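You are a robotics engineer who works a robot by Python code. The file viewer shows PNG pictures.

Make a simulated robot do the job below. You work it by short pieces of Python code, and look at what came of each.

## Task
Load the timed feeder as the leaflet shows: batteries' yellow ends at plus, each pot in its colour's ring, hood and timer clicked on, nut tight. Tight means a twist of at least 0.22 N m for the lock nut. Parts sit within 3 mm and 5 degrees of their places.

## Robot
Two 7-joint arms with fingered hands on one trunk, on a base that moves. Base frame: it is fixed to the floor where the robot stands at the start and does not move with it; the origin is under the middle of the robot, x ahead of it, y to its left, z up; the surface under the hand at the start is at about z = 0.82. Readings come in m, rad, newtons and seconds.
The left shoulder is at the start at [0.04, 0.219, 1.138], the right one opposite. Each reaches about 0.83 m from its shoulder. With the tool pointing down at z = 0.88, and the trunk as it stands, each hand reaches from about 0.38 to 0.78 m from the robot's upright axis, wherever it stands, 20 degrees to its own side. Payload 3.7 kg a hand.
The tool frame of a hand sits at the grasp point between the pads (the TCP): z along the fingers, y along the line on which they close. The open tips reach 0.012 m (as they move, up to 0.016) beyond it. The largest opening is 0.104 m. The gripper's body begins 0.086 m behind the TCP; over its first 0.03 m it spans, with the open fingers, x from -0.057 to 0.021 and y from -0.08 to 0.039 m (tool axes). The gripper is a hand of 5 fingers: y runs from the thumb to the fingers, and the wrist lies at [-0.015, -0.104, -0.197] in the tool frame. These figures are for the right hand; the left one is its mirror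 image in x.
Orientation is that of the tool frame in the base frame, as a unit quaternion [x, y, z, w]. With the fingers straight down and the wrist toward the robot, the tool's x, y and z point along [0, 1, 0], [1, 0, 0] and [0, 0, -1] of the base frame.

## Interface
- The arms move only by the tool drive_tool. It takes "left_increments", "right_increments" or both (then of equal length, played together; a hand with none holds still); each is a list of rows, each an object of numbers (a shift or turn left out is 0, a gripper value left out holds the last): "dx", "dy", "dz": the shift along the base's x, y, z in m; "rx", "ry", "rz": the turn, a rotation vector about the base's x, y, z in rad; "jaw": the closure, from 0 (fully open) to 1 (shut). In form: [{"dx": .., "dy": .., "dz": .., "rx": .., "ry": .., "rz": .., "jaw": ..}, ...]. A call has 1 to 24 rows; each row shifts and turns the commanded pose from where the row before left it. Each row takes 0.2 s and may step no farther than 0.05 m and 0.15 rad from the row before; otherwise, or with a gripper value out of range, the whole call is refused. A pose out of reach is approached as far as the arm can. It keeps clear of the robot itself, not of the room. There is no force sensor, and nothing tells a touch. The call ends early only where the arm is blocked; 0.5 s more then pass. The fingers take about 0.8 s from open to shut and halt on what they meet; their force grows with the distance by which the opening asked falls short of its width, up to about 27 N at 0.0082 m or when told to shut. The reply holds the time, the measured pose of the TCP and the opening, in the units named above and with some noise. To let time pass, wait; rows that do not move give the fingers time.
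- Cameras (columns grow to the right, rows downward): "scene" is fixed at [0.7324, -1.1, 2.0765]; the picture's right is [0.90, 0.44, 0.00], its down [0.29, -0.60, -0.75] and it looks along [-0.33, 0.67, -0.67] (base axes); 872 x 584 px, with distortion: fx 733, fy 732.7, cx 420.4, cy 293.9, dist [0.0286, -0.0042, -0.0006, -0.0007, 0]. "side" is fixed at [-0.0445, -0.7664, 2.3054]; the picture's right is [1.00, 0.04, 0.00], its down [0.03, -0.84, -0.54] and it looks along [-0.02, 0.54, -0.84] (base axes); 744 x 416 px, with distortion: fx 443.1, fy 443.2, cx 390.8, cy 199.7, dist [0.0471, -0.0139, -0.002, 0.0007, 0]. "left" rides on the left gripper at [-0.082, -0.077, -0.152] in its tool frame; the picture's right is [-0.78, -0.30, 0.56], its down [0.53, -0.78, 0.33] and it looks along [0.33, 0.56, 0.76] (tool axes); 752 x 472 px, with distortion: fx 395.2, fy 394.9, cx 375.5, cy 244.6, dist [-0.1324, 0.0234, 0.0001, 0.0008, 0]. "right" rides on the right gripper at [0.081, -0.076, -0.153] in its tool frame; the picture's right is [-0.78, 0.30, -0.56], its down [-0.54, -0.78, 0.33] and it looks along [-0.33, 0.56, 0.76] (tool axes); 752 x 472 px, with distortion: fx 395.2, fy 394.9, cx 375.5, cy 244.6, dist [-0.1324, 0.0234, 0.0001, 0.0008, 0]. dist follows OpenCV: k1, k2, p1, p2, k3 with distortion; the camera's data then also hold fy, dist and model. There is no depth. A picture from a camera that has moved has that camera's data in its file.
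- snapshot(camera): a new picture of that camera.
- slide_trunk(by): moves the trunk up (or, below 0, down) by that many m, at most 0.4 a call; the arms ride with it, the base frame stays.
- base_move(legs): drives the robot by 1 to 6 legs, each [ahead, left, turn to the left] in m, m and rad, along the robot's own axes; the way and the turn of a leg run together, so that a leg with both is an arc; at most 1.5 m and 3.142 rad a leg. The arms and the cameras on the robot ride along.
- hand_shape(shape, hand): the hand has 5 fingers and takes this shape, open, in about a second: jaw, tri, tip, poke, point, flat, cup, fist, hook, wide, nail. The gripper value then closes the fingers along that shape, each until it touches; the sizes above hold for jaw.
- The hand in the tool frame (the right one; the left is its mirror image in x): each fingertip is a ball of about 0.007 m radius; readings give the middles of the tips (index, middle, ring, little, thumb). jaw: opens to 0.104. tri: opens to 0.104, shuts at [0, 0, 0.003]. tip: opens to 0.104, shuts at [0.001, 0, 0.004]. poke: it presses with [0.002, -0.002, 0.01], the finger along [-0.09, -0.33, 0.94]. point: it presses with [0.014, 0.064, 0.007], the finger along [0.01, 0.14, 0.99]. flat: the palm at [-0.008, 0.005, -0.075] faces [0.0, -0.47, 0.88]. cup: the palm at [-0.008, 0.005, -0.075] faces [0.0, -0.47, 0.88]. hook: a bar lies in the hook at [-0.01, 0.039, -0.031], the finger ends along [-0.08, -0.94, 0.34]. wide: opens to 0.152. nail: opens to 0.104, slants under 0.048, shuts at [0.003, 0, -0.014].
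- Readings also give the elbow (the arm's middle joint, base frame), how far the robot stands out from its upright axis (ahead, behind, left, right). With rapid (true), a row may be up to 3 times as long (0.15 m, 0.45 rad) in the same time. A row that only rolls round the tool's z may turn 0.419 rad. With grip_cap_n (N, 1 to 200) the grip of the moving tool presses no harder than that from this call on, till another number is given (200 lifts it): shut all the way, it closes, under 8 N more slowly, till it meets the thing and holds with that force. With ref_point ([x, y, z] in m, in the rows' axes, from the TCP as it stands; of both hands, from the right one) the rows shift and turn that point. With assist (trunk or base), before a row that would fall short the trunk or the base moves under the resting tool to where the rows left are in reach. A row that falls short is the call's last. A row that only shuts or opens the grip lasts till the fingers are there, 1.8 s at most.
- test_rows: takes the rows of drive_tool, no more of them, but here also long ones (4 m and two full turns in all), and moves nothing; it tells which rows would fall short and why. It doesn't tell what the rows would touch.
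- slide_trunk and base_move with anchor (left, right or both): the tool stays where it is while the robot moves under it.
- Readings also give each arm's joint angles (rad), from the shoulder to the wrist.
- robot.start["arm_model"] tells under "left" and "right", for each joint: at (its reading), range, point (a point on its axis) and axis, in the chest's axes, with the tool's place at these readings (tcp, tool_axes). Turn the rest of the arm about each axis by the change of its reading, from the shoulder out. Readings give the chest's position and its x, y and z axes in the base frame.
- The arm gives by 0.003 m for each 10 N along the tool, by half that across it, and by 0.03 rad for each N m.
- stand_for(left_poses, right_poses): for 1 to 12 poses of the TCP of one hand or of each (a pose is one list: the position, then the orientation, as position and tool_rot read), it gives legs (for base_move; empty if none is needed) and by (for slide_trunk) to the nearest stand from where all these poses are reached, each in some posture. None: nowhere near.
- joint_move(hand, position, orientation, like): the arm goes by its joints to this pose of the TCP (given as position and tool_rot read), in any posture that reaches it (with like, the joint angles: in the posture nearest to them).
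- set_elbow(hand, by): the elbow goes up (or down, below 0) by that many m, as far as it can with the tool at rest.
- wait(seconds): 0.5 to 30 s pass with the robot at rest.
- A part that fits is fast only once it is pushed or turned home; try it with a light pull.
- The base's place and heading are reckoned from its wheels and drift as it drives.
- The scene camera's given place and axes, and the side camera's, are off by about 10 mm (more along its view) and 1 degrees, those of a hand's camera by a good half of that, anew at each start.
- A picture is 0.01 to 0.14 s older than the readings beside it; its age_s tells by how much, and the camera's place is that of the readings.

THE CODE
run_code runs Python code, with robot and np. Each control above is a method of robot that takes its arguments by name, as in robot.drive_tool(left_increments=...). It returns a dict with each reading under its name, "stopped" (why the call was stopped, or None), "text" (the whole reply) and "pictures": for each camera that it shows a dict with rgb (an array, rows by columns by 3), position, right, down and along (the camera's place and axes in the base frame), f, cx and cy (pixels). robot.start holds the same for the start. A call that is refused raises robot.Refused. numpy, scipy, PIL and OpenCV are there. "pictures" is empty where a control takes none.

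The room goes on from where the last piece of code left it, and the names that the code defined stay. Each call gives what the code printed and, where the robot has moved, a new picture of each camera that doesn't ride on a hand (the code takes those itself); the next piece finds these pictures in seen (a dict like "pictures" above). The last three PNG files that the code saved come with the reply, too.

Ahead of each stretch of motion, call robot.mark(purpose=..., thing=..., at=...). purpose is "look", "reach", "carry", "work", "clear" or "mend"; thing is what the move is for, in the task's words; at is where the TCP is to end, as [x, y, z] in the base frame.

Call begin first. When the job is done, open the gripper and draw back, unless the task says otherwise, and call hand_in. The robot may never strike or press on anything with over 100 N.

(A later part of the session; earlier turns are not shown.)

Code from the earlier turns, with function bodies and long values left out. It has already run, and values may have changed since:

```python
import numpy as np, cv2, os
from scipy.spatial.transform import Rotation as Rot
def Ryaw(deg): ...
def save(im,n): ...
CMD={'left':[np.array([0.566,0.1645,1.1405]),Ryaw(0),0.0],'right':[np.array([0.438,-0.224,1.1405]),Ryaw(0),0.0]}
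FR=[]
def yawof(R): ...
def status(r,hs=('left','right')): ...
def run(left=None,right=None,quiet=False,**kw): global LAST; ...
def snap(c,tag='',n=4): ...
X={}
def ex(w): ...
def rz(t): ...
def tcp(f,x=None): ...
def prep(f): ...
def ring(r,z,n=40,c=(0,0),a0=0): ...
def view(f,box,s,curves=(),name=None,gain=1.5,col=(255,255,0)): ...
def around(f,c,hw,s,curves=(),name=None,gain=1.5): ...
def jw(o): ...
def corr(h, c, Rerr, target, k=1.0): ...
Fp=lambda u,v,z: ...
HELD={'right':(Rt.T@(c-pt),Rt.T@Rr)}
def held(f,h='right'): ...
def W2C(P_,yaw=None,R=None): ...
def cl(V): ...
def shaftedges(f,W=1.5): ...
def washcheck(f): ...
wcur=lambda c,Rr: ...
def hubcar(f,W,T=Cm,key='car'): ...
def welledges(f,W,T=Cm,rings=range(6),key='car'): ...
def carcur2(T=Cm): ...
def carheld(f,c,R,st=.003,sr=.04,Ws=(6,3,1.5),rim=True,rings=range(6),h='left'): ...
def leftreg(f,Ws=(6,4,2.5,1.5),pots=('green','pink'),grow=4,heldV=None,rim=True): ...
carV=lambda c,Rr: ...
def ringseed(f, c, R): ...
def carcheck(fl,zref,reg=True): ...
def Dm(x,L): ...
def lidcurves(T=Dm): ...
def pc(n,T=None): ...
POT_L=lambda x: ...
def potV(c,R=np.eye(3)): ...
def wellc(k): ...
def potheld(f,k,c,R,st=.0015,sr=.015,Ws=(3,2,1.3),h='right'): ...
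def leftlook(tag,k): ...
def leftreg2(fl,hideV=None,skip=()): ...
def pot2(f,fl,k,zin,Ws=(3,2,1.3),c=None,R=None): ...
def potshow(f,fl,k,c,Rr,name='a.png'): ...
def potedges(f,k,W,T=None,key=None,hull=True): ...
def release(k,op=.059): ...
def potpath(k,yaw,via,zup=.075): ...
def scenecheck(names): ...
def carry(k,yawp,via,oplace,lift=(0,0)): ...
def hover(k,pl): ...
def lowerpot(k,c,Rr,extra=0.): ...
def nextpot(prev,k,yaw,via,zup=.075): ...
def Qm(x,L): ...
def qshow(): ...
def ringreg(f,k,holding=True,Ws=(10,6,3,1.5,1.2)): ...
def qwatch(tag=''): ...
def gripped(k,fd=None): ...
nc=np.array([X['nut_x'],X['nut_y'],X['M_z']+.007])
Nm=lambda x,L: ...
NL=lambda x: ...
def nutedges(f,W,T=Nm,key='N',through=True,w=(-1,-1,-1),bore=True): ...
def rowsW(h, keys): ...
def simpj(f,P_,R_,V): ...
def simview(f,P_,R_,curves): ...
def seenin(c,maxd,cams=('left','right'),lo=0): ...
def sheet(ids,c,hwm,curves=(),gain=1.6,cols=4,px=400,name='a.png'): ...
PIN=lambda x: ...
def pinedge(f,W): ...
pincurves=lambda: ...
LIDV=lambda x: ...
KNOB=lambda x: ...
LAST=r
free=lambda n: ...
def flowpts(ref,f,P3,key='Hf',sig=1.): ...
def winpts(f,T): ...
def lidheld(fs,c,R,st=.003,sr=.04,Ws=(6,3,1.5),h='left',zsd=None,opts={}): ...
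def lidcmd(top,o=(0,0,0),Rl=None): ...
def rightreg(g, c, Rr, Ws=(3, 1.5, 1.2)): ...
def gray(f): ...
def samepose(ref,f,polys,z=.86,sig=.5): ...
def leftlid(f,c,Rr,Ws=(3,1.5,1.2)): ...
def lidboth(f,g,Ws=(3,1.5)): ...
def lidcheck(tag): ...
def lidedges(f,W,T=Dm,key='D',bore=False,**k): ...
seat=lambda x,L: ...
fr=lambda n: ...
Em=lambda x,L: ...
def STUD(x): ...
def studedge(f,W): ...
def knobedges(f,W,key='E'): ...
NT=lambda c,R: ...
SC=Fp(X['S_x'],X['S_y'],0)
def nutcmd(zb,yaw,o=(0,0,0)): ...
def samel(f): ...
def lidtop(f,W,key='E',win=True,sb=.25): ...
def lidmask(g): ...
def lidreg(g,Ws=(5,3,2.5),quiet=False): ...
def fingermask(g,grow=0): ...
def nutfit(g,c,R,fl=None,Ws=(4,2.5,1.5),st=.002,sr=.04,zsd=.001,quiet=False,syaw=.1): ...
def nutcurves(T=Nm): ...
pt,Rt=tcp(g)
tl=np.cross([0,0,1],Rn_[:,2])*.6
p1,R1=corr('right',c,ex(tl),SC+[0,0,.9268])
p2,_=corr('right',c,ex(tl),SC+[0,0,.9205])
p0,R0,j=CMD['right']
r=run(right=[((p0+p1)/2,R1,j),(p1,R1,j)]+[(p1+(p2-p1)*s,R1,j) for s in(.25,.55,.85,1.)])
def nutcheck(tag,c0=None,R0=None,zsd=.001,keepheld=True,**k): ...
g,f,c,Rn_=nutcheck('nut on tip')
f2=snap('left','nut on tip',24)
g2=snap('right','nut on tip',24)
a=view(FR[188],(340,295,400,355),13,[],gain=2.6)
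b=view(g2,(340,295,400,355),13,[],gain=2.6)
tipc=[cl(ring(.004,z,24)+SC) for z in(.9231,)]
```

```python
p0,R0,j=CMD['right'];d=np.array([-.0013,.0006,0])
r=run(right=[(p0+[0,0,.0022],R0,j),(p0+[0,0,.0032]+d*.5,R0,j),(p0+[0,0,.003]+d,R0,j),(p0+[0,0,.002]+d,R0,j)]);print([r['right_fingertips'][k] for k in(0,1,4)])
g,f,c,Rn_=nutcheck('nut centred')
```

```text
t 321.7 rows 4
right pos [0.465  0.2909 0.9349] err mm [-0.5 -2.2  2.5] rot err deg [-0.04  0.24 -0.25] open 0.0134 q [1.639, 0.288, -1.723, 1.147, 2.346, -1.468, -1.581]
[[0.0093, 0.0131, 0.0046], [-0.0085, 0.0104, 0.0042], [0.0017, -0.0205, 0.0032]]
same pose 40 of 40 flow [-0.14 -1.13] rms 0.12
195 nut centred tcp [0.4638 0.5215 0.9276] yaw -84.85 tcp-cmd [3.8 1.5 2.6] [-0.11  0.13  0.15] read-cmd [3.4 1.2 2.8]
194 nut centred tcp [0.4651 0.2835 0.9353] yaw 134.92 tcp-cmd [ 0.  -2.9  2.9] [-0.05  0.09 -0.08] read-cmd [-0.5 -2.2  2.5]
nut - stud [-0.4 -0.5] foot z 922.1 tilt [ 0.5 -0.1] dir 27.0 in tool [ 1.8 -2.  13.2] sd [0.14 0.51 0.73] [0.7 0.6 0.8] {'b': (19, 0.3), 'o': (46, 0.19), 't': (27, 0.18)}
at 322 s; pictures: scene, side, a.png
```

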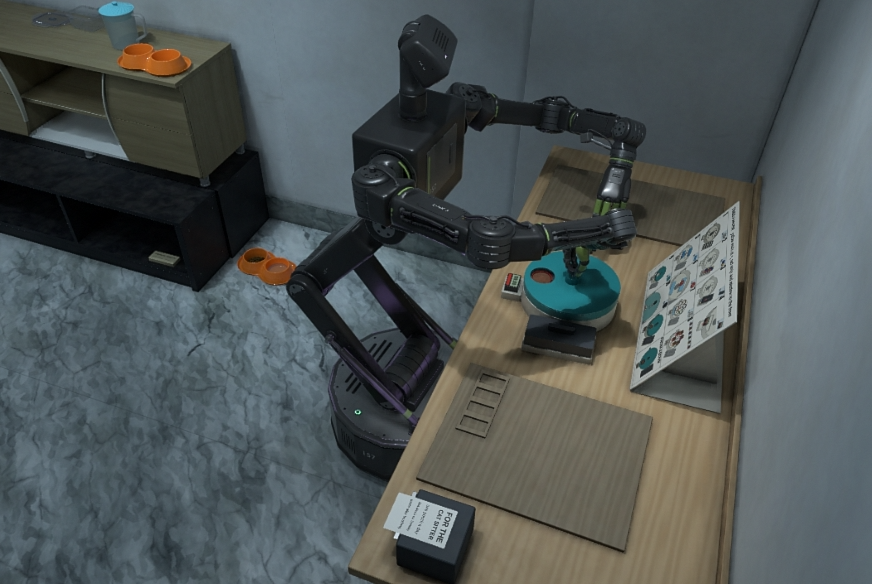

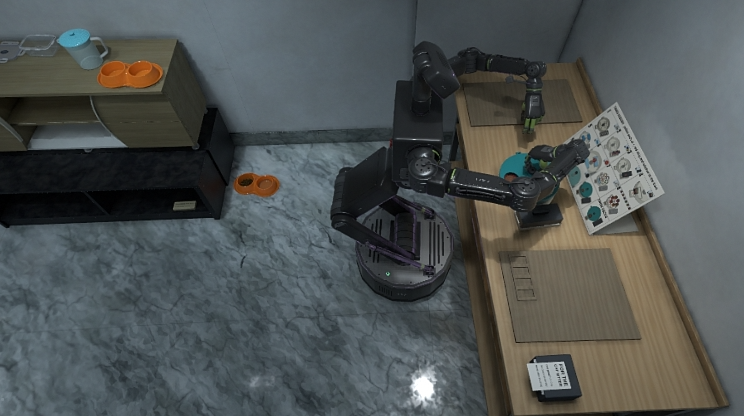

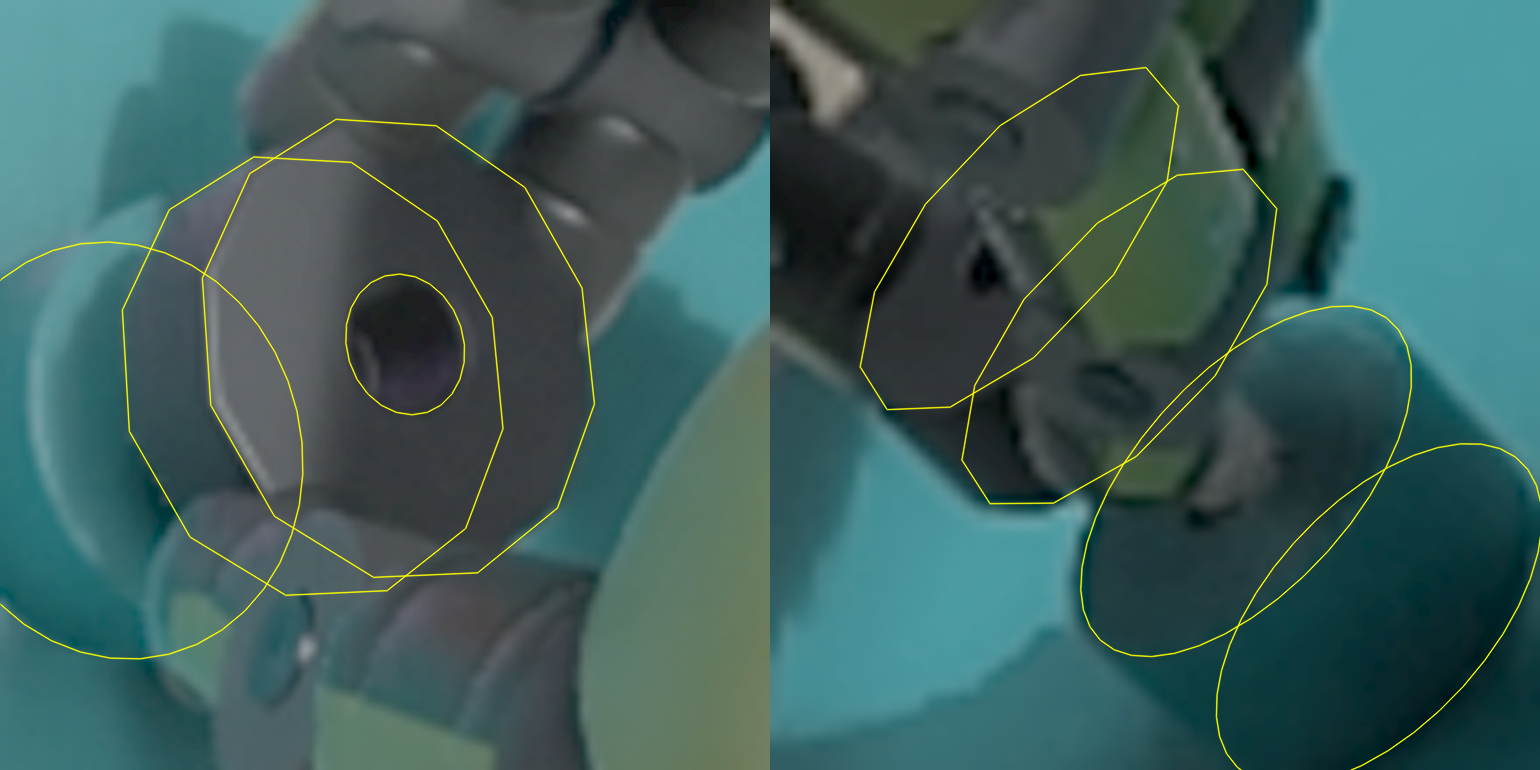

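```python
p0,R0,j=CMD['right'];d=np.array([.0002,.0003,-.0036])
r=run(right=[(p0+d*s,R0,j) for s in(.3,.7,1.)]);print([r['right_fingertips'][k] for k in(0,1,4)])
g,f,c,Rn_=nutcheck('nut lower')
```

```text
t 322.7 rows 3
right pos [0.4667 0.2917 0.9317] err mm [ 1.  -1.7  2.9] rot err deg [-0.04  0.25 -0.35] open 0.0133 q [1.632, 0.284, -1.723, 1.14, 2.342, -1.468, -1.585]
[[0.0093, 0.0131, 0.0046], [-0.0085, 0.0104, 0.0042], [0.0016, -0.0192, 0.0027]]
same pose 40 of 40 flow [-0.21 -0.92] rms 0.1
197 nut lower tcp [0.4636 0.5213 0.9276] yaw -84.84 tcp-cmd [3.6 1.3 2.6] [-0.09  0.1   0.16] read-cmd [3.  1.2 3.1]
196 nut lower tcp [0.4655 0.2838 0.9323] yaw 134.87 tcp-cmd [ 0.2 -2.9  3.5] [-0.06  0.12 -0.13] read-cmd [ 1.  -1.7  2.9]
nut - stud [-0.4  0.1] foot z 919.1 tilt [ 1.  -0.4] dir 26.1 in tool [ 1.9 -1.5 13.2] sd [0.15 0.53 0.74] [0.7 0.6 0.9] {'b': (16, 0.55), 'o': (40, 0.15), 't': (25, 0.14)}
at 323 s; pictures: scene, side, a.png
```

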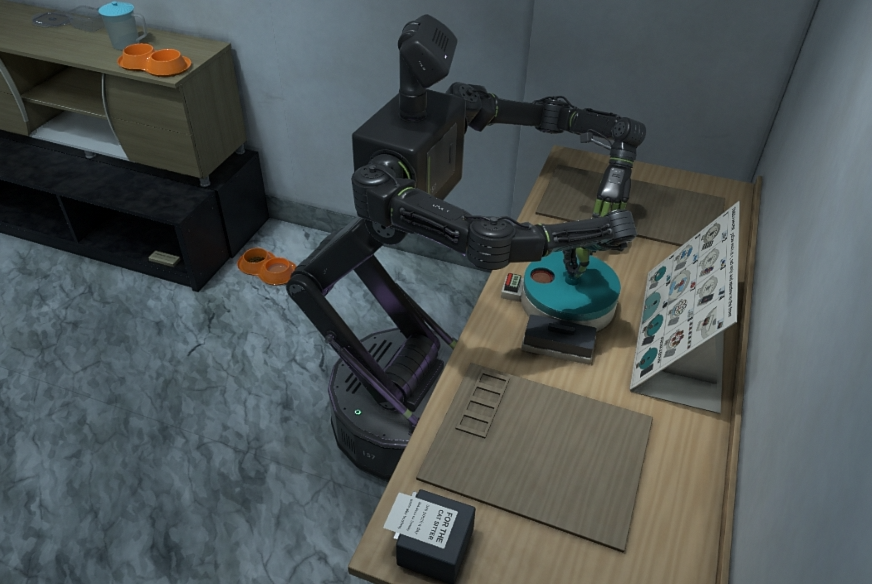

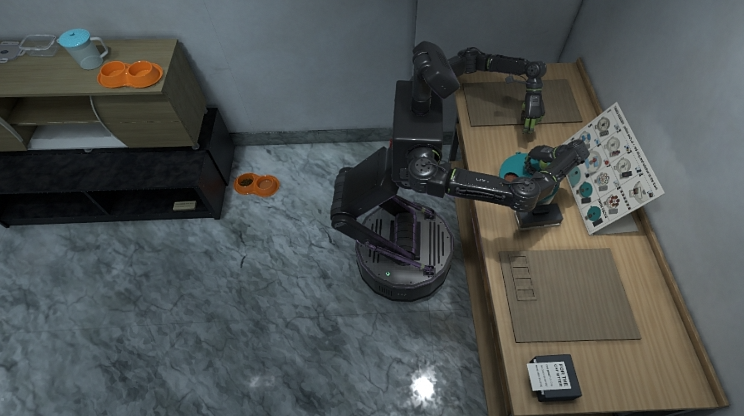

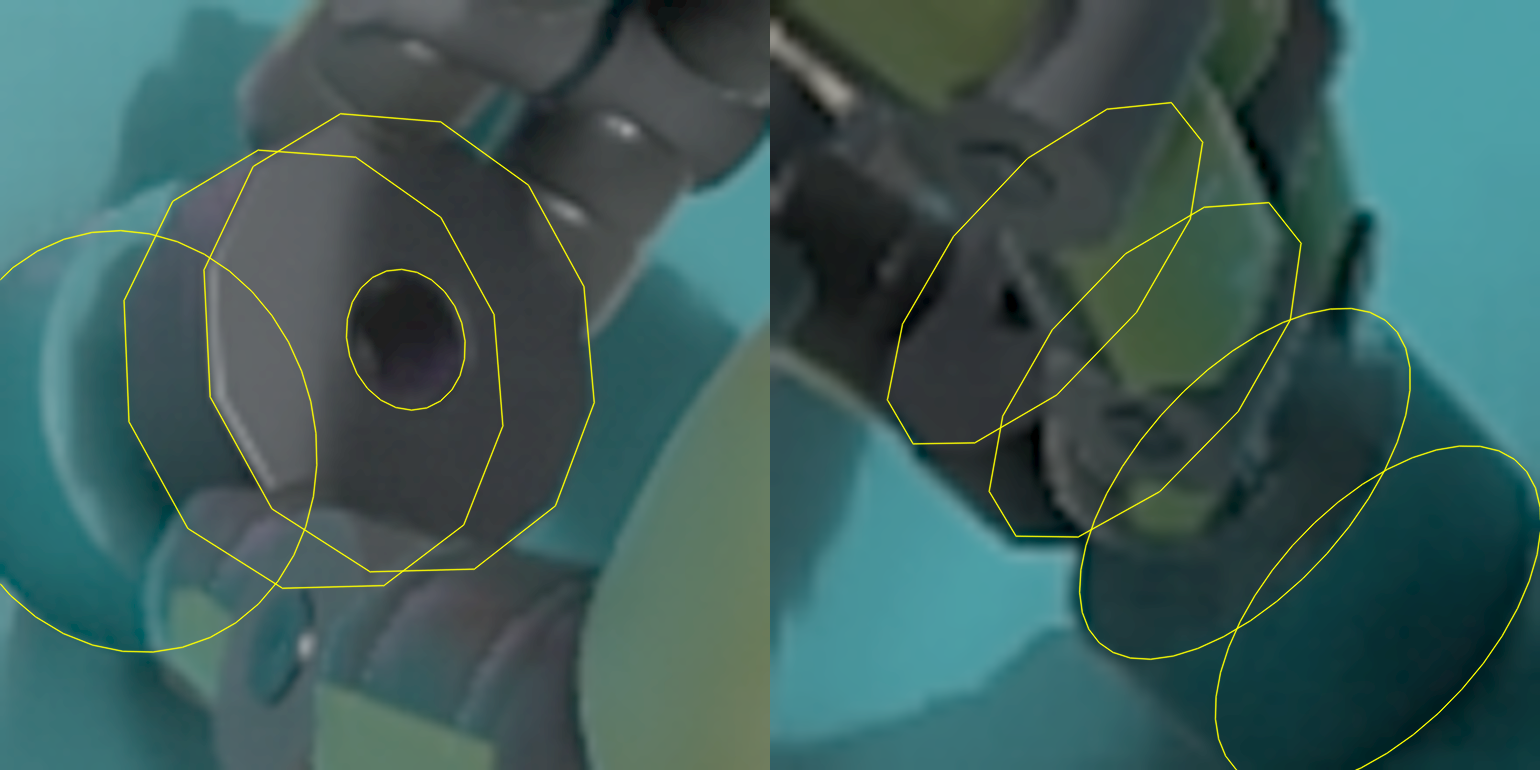

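```python
p0,R0,j=CMD['right'];d=np.array([0,0,-.0032])
r=run(right=[(p0+d*s,R0,j) for s in(.3,.7,1.)]);print([r['right_fingertips'][k] for k in(0,1,4)])
g,f,c,Rn_=nutcheck('nut lower 2')
```

```text
t 323.5 rows 3
right pos [0.4639 0.2919 0.9301] err mm [-1.8 -1.5  4.5] rot err deg [ 0.11  0.18 -0.35] open 0.0133 q [1.627, 0.284, -1.723, 1.14, 2.34, -1.464, -1.587]
[[0.0093, 0.0131, 0.0046], [-0.0085, 0.0104, 0.0042], [0.0016, -0.0192, 0.0027]]
same pose 40 of 40 flow [-0.14 -0.61] rms 0.1
199 nut lower 2 tcp [0.4636 0.521  0.9278] yaw -84.84 tcp-cmd [3.6 1.  2.8] [-0.07  0.1   0.16] read-cmd [2.8 0.9 3.3]
198 nut lower 2 tcp [0.4652 0.2839 0.9302] yaw 134.85 tcp-cmd [-0.1 -2.7  4.6] [ 0.02  0.1  -0.14] read-cmd [-1.8 -1.5  4.5]
nut - stud [-0.7  0.5] foot z 916.7 tilt [ 0.5 -1.2] dir 25.5 in tool [ 1.8 -1.3 13.5] sd [0.16 0.54 0.74] [0.7 0.6 0.9] {'b': (17, 0.34), 'o': (34, 0.39), 't': (26, 0.11)}
at 323 s; pictures: scene, side, a.png
```

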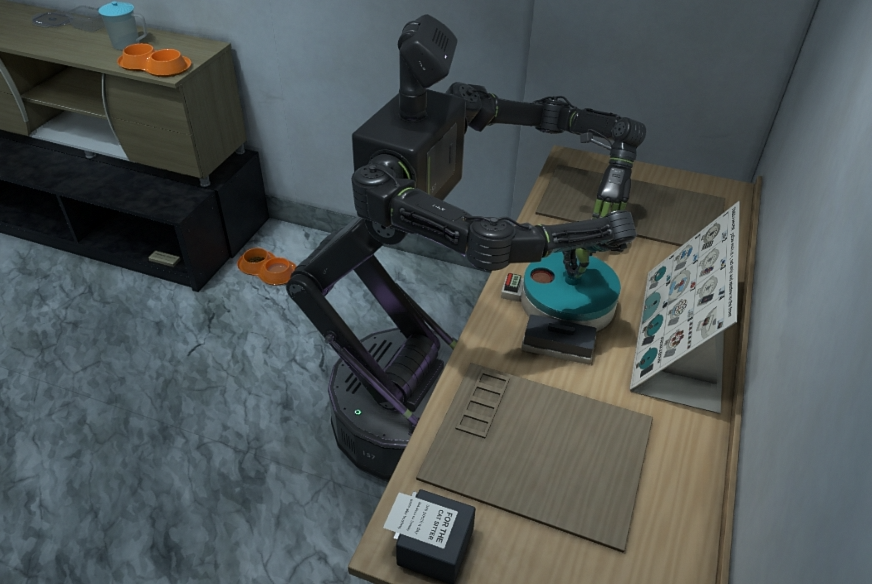

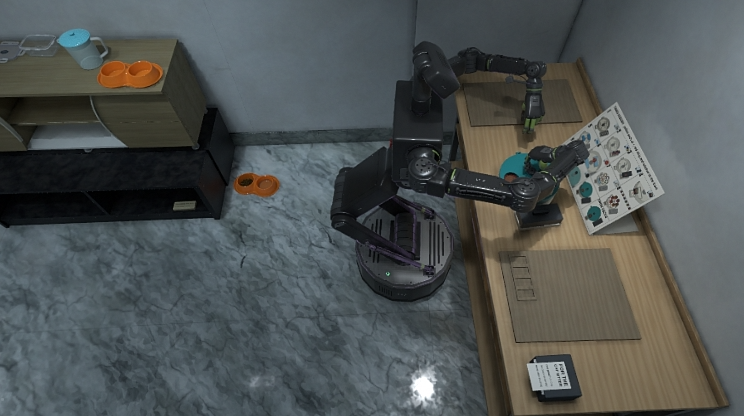

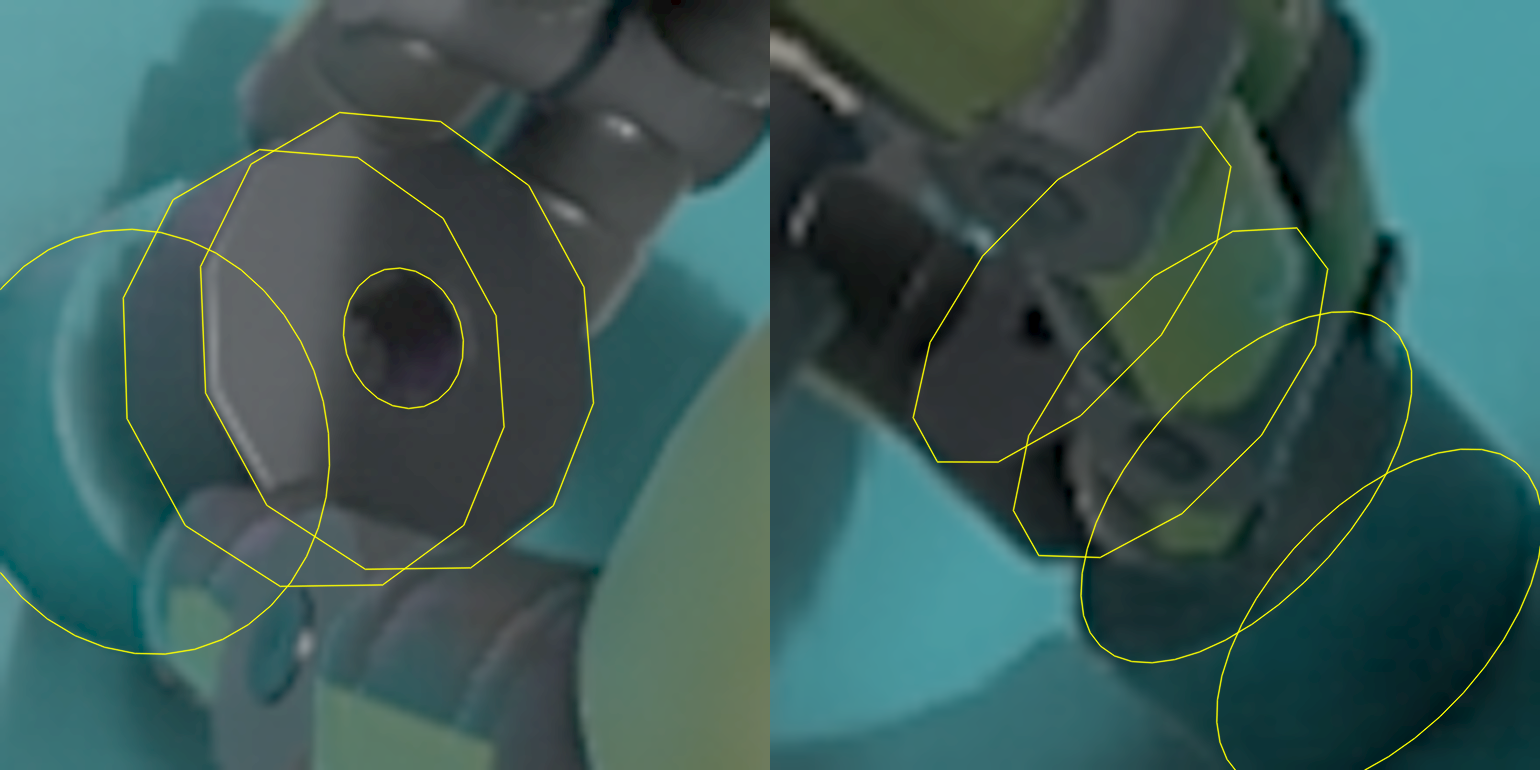

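```python
def axis_cmd():
    # the stud's axis as the commanded frame sees it: commanded TCP plus the nut's offset in the hand
    p0,R0,j=CMD['right'];return p0+R0@HELD['right'][0]
def spin(deg,dz,step=8.4,A=None,dxy=(0,0),ease=1.5):
    p0,R0,j=CMD['right'];A=axis_cmd() if A is None else A
    n=int(np.ceil(abs(deg)/step+ease));u=np.linspace(0,1,2001);out=[]
    T=n-ease
    for r_ in range(1,n+1):
        s=np.mean(np.clip(np.linspace(r_-ease,r_,41)/T,0,1));D=rz(np.radians(deg*s))
        out.append((A+D@(p0-A)+[dxy[0]*s,dxy[1]*s,dz*s],D@R0,j))
    return out
HELD['right']=(np.array([.0017,-.0017,.0134]),HELD['right'][1])
p0,R0,j=CMD['right']
robot.mark(purpose='work',thing='lock nut',at=[float(v) for v in p0-[0,0,.002]])
pl=spin(-90,-.0005);pl=[(p_+[0,0,-.0012*min(1,(i+1)/2)],R_,j_) for i,(p_,R_,j_) in enumerate(pl)]
r=run(right=pl);print([r['right_fingertips'][k] for k in(0,1,4)])
g,f,c,Rn_=nutcheck('turn 90',keepheld=False)
```

```text
t 326.4 rows 13
right pos [0.468  0.2888 0.9293] err mm [ 0.1 -2.1  5.4] rot err deg [ 0.41 -0.01 -0.09] open 0.0134 q [2.061, 0.459, -2.241, 1.909, 1.346, -0.48, 0.836]
[[0.0093, 0.0131, 0.0046], [-0.0085, 0.0104, 0.0042], [0.0018, -0.0197, 0.0032]]
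same pose 40 of 40 flow [-0.01 -0.64] rms 0.09
201 turn 90 tcp [0.4636 0.5211 0.9279] yaw -84.84 tcp-cmd [3.6 1.1 2.9] [-0.08  0.1   0.16] read-cmd [3.1 0.7 3.2]
200 turn 90 tcp [0.4679 0.2817 0.9293] yaw 45.11 tcp-cmd [ 0.5 -2.4  5.4] [0.43 0.1  0.12] read-cmd [ 0.1 -2.1  5.4]
nut - stud [0.5 0.2] foot z 915.9 tilt [-0.6 -0.3] dir 28.5 in tool [ 1.2 -1.8 13.4] sd [0.71 0.39 0.89] [1.5 1.1 1.4] {'b': (12, 0.47), 'o': (18, 0.18), 't': (3, 0.21)}
at 326 s; pictures: scene, side, a.png
```

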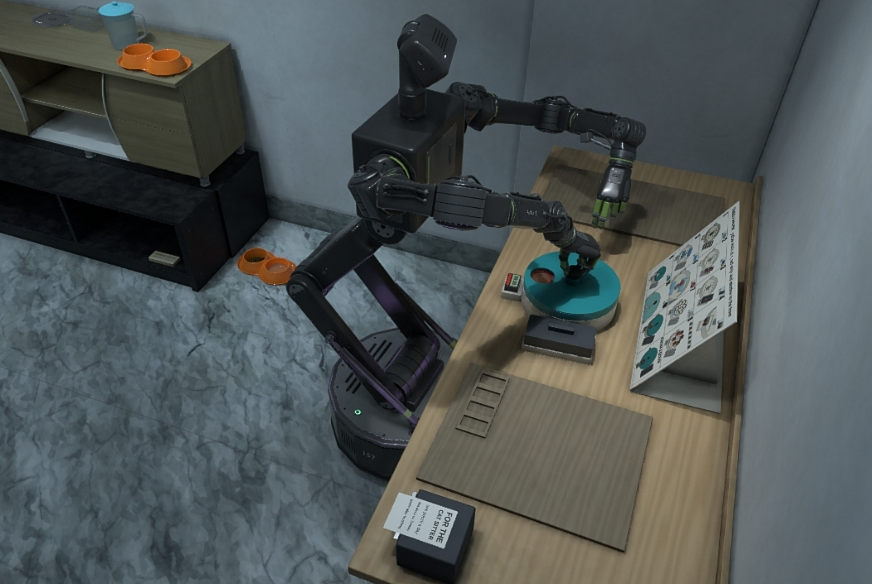

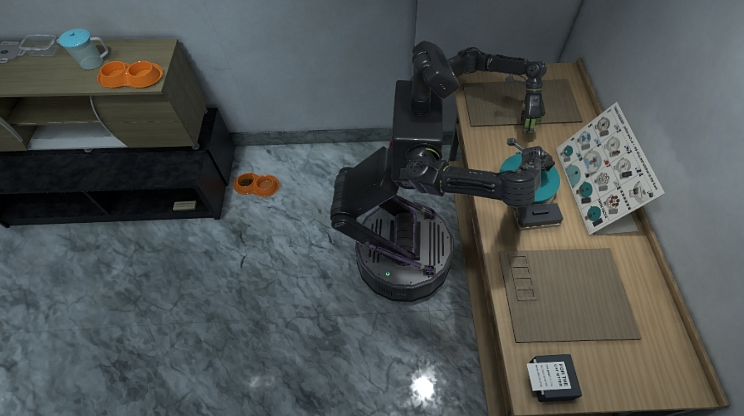

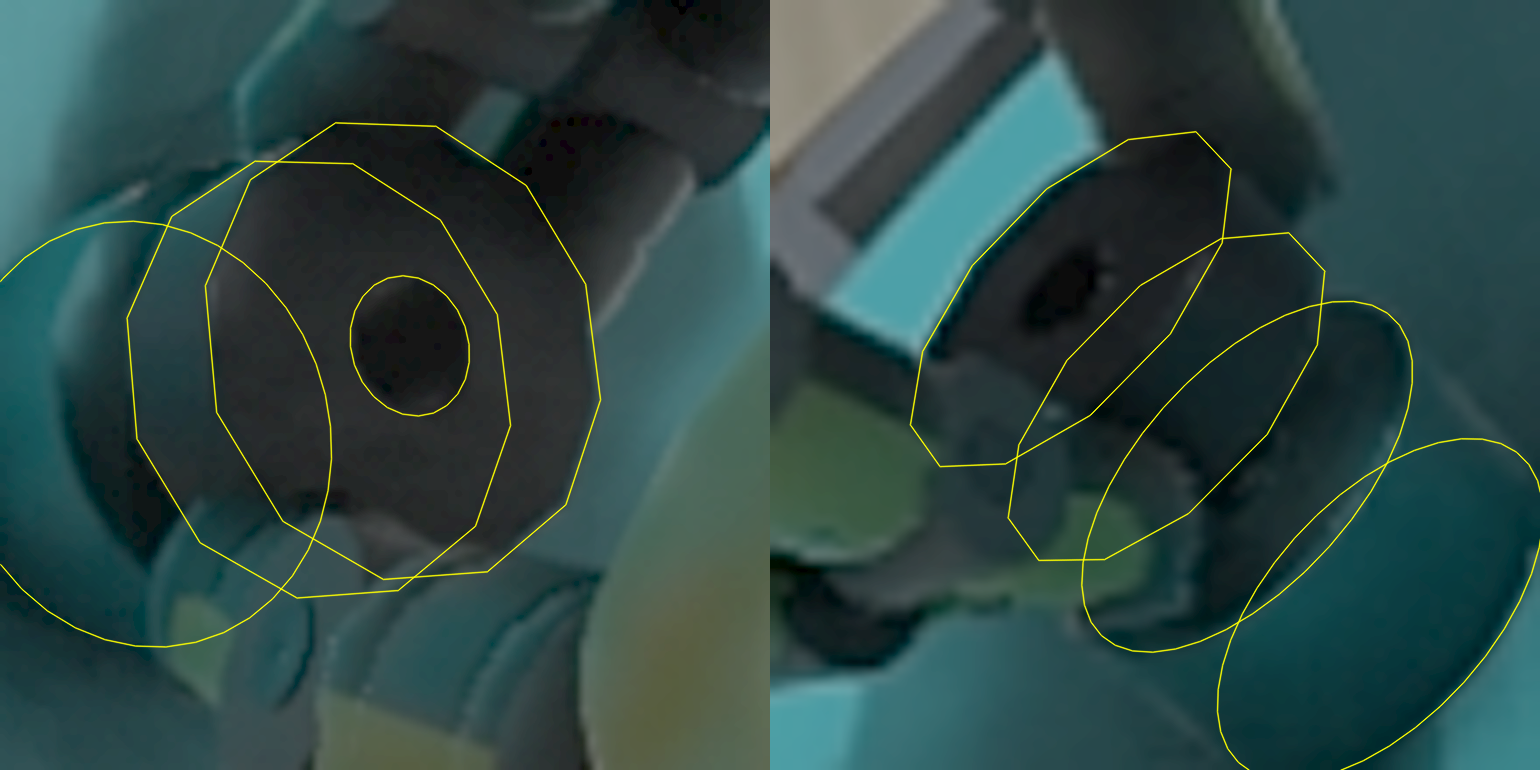

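```python
r=run(right=spin(-90,-.0005));print([r['right_fingertips'][k] for k in(0,1,4)])
g,f,c,Rn_=nutcheck('turn 180',keepheld=False)
```

```text
t 329.2 rows 13
right pos [0.4648 0.2868 0.9282] err mm [-0.6 -1.9  4.8] rot err deg [ 0.04 -0.24 -0.4 ] open 0.0134 q [1.894, 0.106, -1.969, 1.735, 1.358, -1.632, 2.375]
[[0.0093, 0.0131, 0.0046], [-0.0094, 0.0124, 0.0051], [0.0018, -0.0197, 0.0032]]
same pose 40 of 40 flow [-0.27 -1.2 ] rms 0.12
203 turn 180 tcp [0.4638 0.5215 0.9275] yaw -84.84 tcp-cmd [3.8 1.5 2.5] [-0.08  0.1   0.16] read-cmd [3.2 1.1 2.9]
202 turn 180 tcp [0.4656 0.2785 0.9292] yaw -45.35 tcp-cmd [ 0.7 -3.4  5.8] [ 0.13 -0.4  -0.35] read-cmd [-0.6 -1.9  4.8]
nut - stud [ 0.6 -0.7] foot z 915.8 tilt [-1.5 -0.2] dir 27.6 in tool [ 1.4 -1.4 13.4] sd [0.39 0.74 0.92] [1.4 1.9 2. ] {'b': (2, 0.14), 'o': (19, 0.15)}
at 329 s; pictures: scene, side, a.png
```

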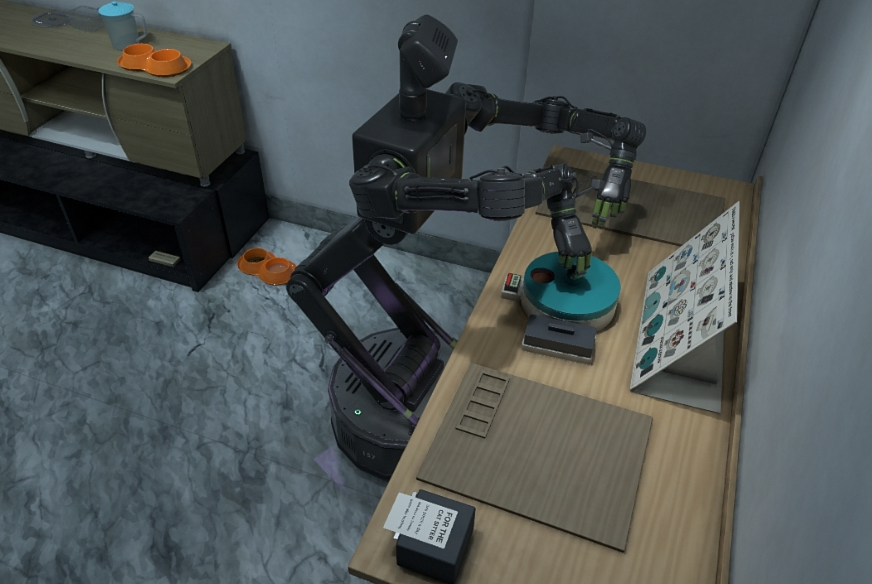

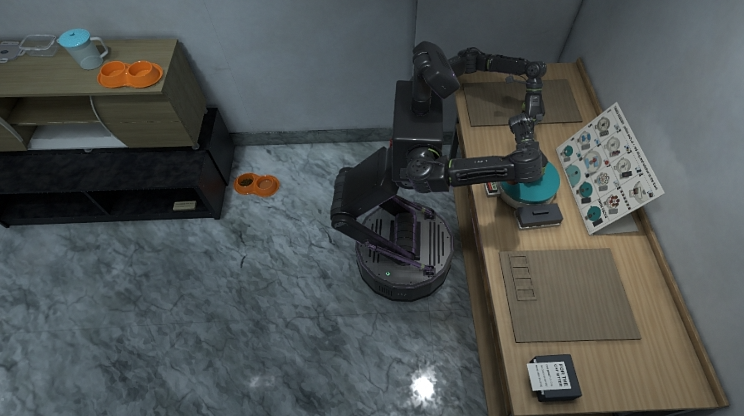

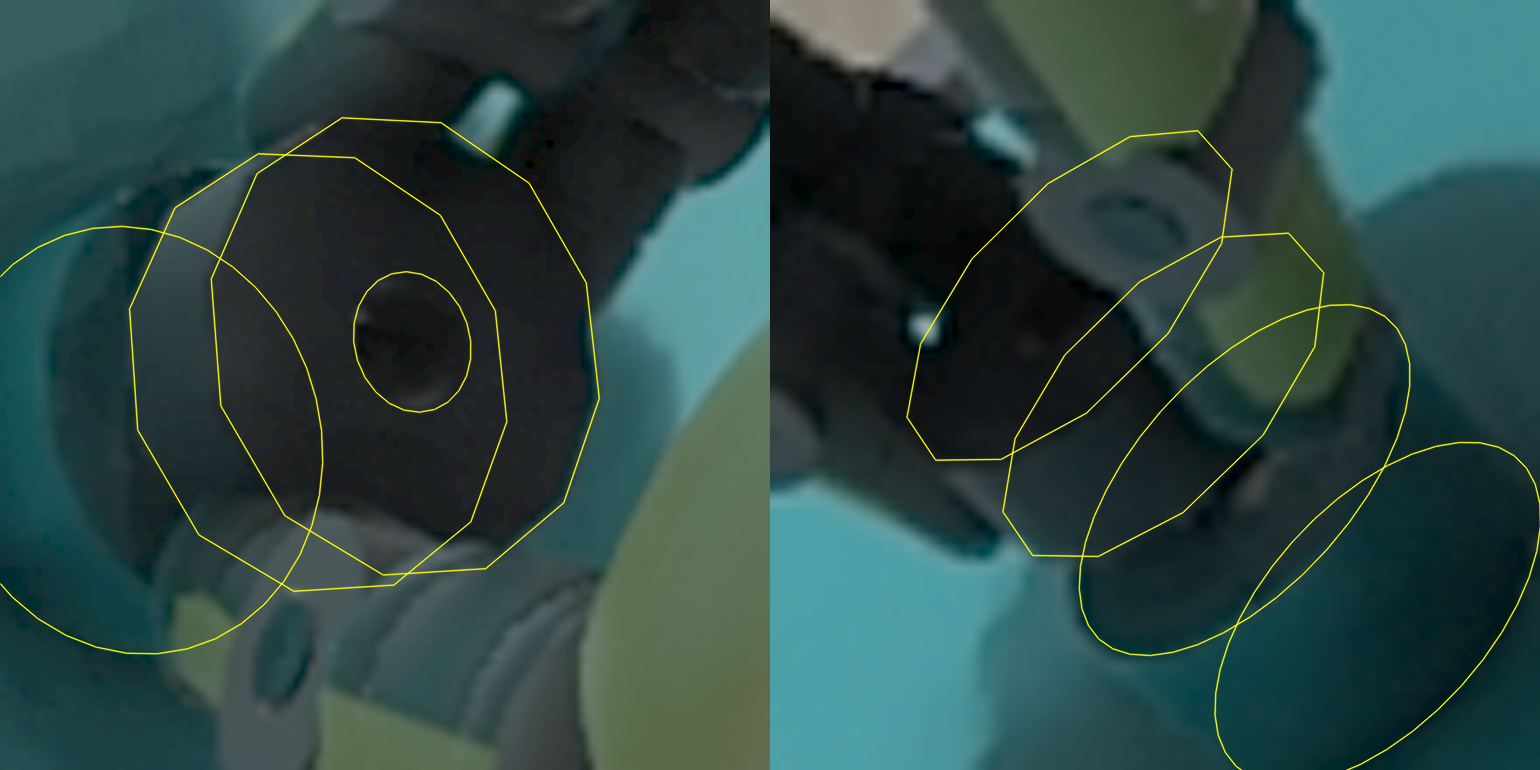

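```python
def rollrows(deg,step,ease=1.5):
    n=int(np.ceil(abs(np.radians(deg))/step+ease));T=n-ease
    s=[np.mean(np.clip(np.linspace(r_-ease,r_,41)/T,0,1)) for r_ in range(n+1)]
    return np.diff(s)*np.radians(deg)
def roll(deg,step,off_tool=None,quiet=False,**kw):
    global LAST
    p0,R0,j=CMD['right'];inc=rollrows(deg,step);ax=-R0[:,2]
    rows=[dict(rx=float(ax[0]*a),ry=float(ax[1]*a),rz=float(ax[2]*a)) for a in inc]
    ref=np.zeros(3) if off_tool is None else R0@np.array(off_tool)
    if off_tool is not None: kw['ref_point']=[float(v) for v in ref]
    r=robot.drive_tool(right_increments=rows,**kw);LAST=r
    D=ex(ax*np.radians(deg));CMD['right']=[p0+ref-D@ref,D@R0,j]
    if not quiet: print('t',r['t'],'rows',len(rows));status(r,['right'])
    if r['stopped']: print(r['text'])
    return r
BIAS=np.array([0.,-.0027,.003])
def overstud(z,yaw,o=(0,0)):
    return W2C(SC+[0,0,z]-Ryaw(yaw)@[o[0],o[1],0]-BIAS,yaw)
YA=yawof(rz(X['s2_2'])@CMD['right'][1]);print(YA)
pn,Rn=overstud(.9285,YA);p0,R0,j=CMD['right'];print(pn-p0)
robot.mark(purpose='work',thing='lock nut',at=[float(v) for v in pn])
r=run(right=[(p0+[0,0,.001],R0,jw(.052)),(pn,Rn,jw(.052))],quiet=True);status(r,['right'])
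if r['right_opening']>.046:
    try: r=roll(210,.36)
    except robot.Refused as e: print('refused',e)
    g=snap('right','back 1',8);f=snap('left','back 1',8);prep(f);prep(g);samel(f);lidreg(g,quiet=True)
    c,Rn_=nutfit(g,SC+[0,0,.9155],rz(np.radians(27.)),zsd=.002,sr=.02,syaw=.2,st=.001)
    a=view(g,(310,275,420,385),7,nutcurves(NT(c,Rn_))+lidcurves(Em)[2:3],gain=2);b=around(f,SC+[0,0,.92],35,11,nutcurves(NT(c,Rn_))[:2]+lidcurves(Em)[2:4],gain=1.6);save(np.hstack([a,b]),'a.png')
```

```text
-45.00258136436889
[0.0005 0.002  0.0021]
right pos [0.465  0.2872 0.9297] err mm [-0.8 -3.5  4.2] rot err deg [ 0.03 -0.36 -0.5 ] open 0.0337 q [1.892, 0.103, -1.962, 1.719, 1.372, -1.634, 2.36]
at 330 s; pictures: scene, side
```

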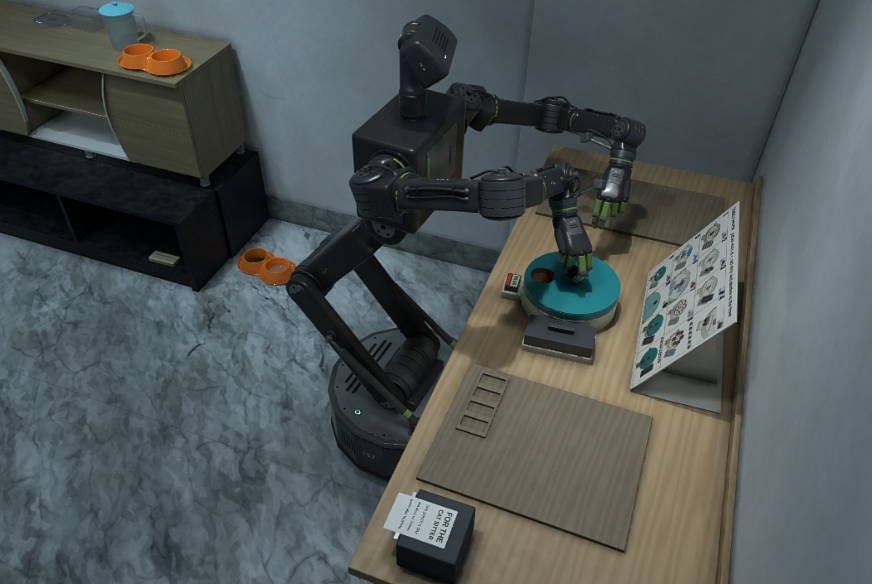

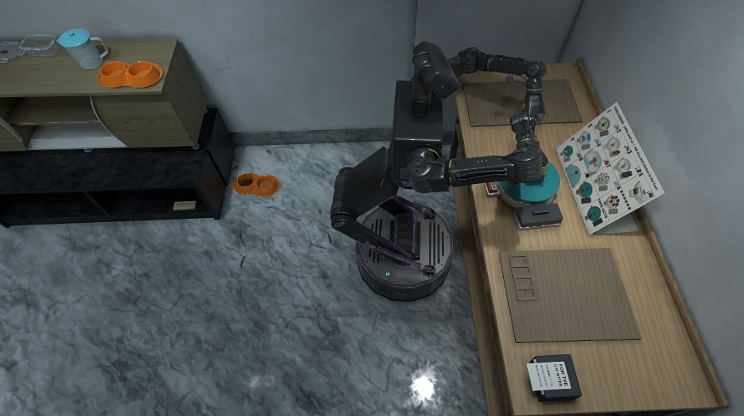

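```python
print([LAST['right_fingertips'][k] for k in(0,1,4)])
s_=robot.snapshot(camera='right');print([k for k in s_ if k!='pictures'], s_.get('right_opening'),s_.get('right_fingertips'),s_.get('t'))
g=snap('right','open 1',8);f=snap('left','open 1',8);prep(f);prep(g);samel(f)
a=view(g,(280,230,450,420),4,[],gain=2);b=around(f,SC+[0,0,.92],47,8,[],gain=1.6);b=cv2.resize(b,(760,760));save(np.hstack([a,b]),'a.png')
```

```text
[[0.0094, 0.0252, 0.0045], [-0.0087, 0.0258, 0.005], [0.0008, -0.0296, 0.0031]]
['stopped', 'text', 'taken'] None None None
same pose 40 of 40 flow [-0.21 -0.48] rms 0.1
205 open 1 tcp [0.4636 0.521  0.9278] yaw -84.87 tcp-cmd [3.6 1.  2.8] [-0.08  0.09  0.13] read-cmd [3.1 0.9 3.1]
at 330 s; pictures: a.png
```

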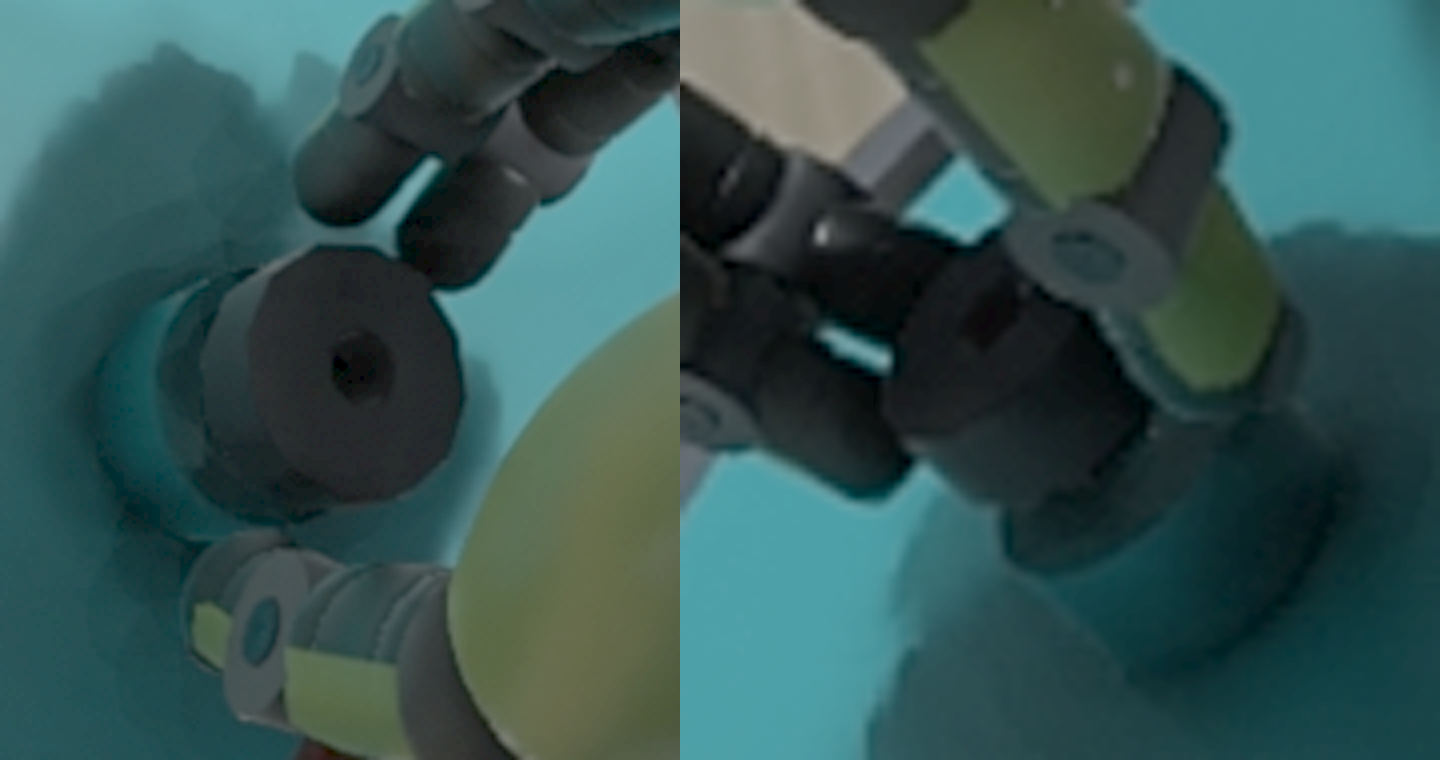

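```python
try: r=roll(210,.36)
except robot.Refused as e: print('refused',e)
print([LAST['right_fingertips'][k] for k in(0,1,4)])
g=snap('right','back 1',8);f=snap('left','back 1',8);prep(f);prep(g);samel(f);lidreg(g,quiet=True)
c,Rn_=nutfit(g,SC+[0,0,.9155],rz(np.radians(27.)),zsd=.002,sr=.02,syaw=.2,st=.001)
a=view(g,(310,275,420,385),7,nutcurves(NT(c,Rn_))+lidcurves(Em)[2:3],gain=2);b=around(f,SC+[0,0,.92],35,11,nutcurves(NT(c,Rn_))[:2]+lidcurves(Em)[2:4],gain=1.6);save(np.hstack([a,b]),'a.png')
```

```text
t 333.2 rows 12
right pos [0.4652 0.2891 0.9299] err mm [-0.6 -1.6  4.4] rot err deg [-0.06  0.82 -0.28] open 0.0528 q [1.576, 0.096, -1.641, 0.89, 2.199, -1.84, -2.03]
[[0.0077, 0.0327, 0.0035], [-0.0092, 0.0343, 0.0039], [0.0003, -0.0337, 0.0032]]
same pose 40 of 40 flow [-0.06 -0.85] rms 0.1
207 back 1 tcp [0.4637 0.5214 0.928 ] yaw -84.85 tcp-cmd [3.7 1.4 3. ] [-0.04  0.11  0.15] read-cmd [3.1 0.9 3.5]
206 back 1 tcp [0.466  0.2816 0.9302] yaw 164.83 tcp-cmd [ 0.7 -2.4  4.7] [ 0.02  0.7  -0.17] read-cmd [-0.6 -1.6  4.4]
nut - stud [-0.5 -0. ] foot z 915.9 tilt [-0.2 -0.3] dir 28.8 in tool [ 0.6  0.8 14.3] sd [0.28 0.5  0.81] [0.4 0.4 0.6] {'b': (22, 0.42), 'o': (99, 0.33), 't': (43, 0.21)}
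at 333 s; pictures: scene, side, a.png
```

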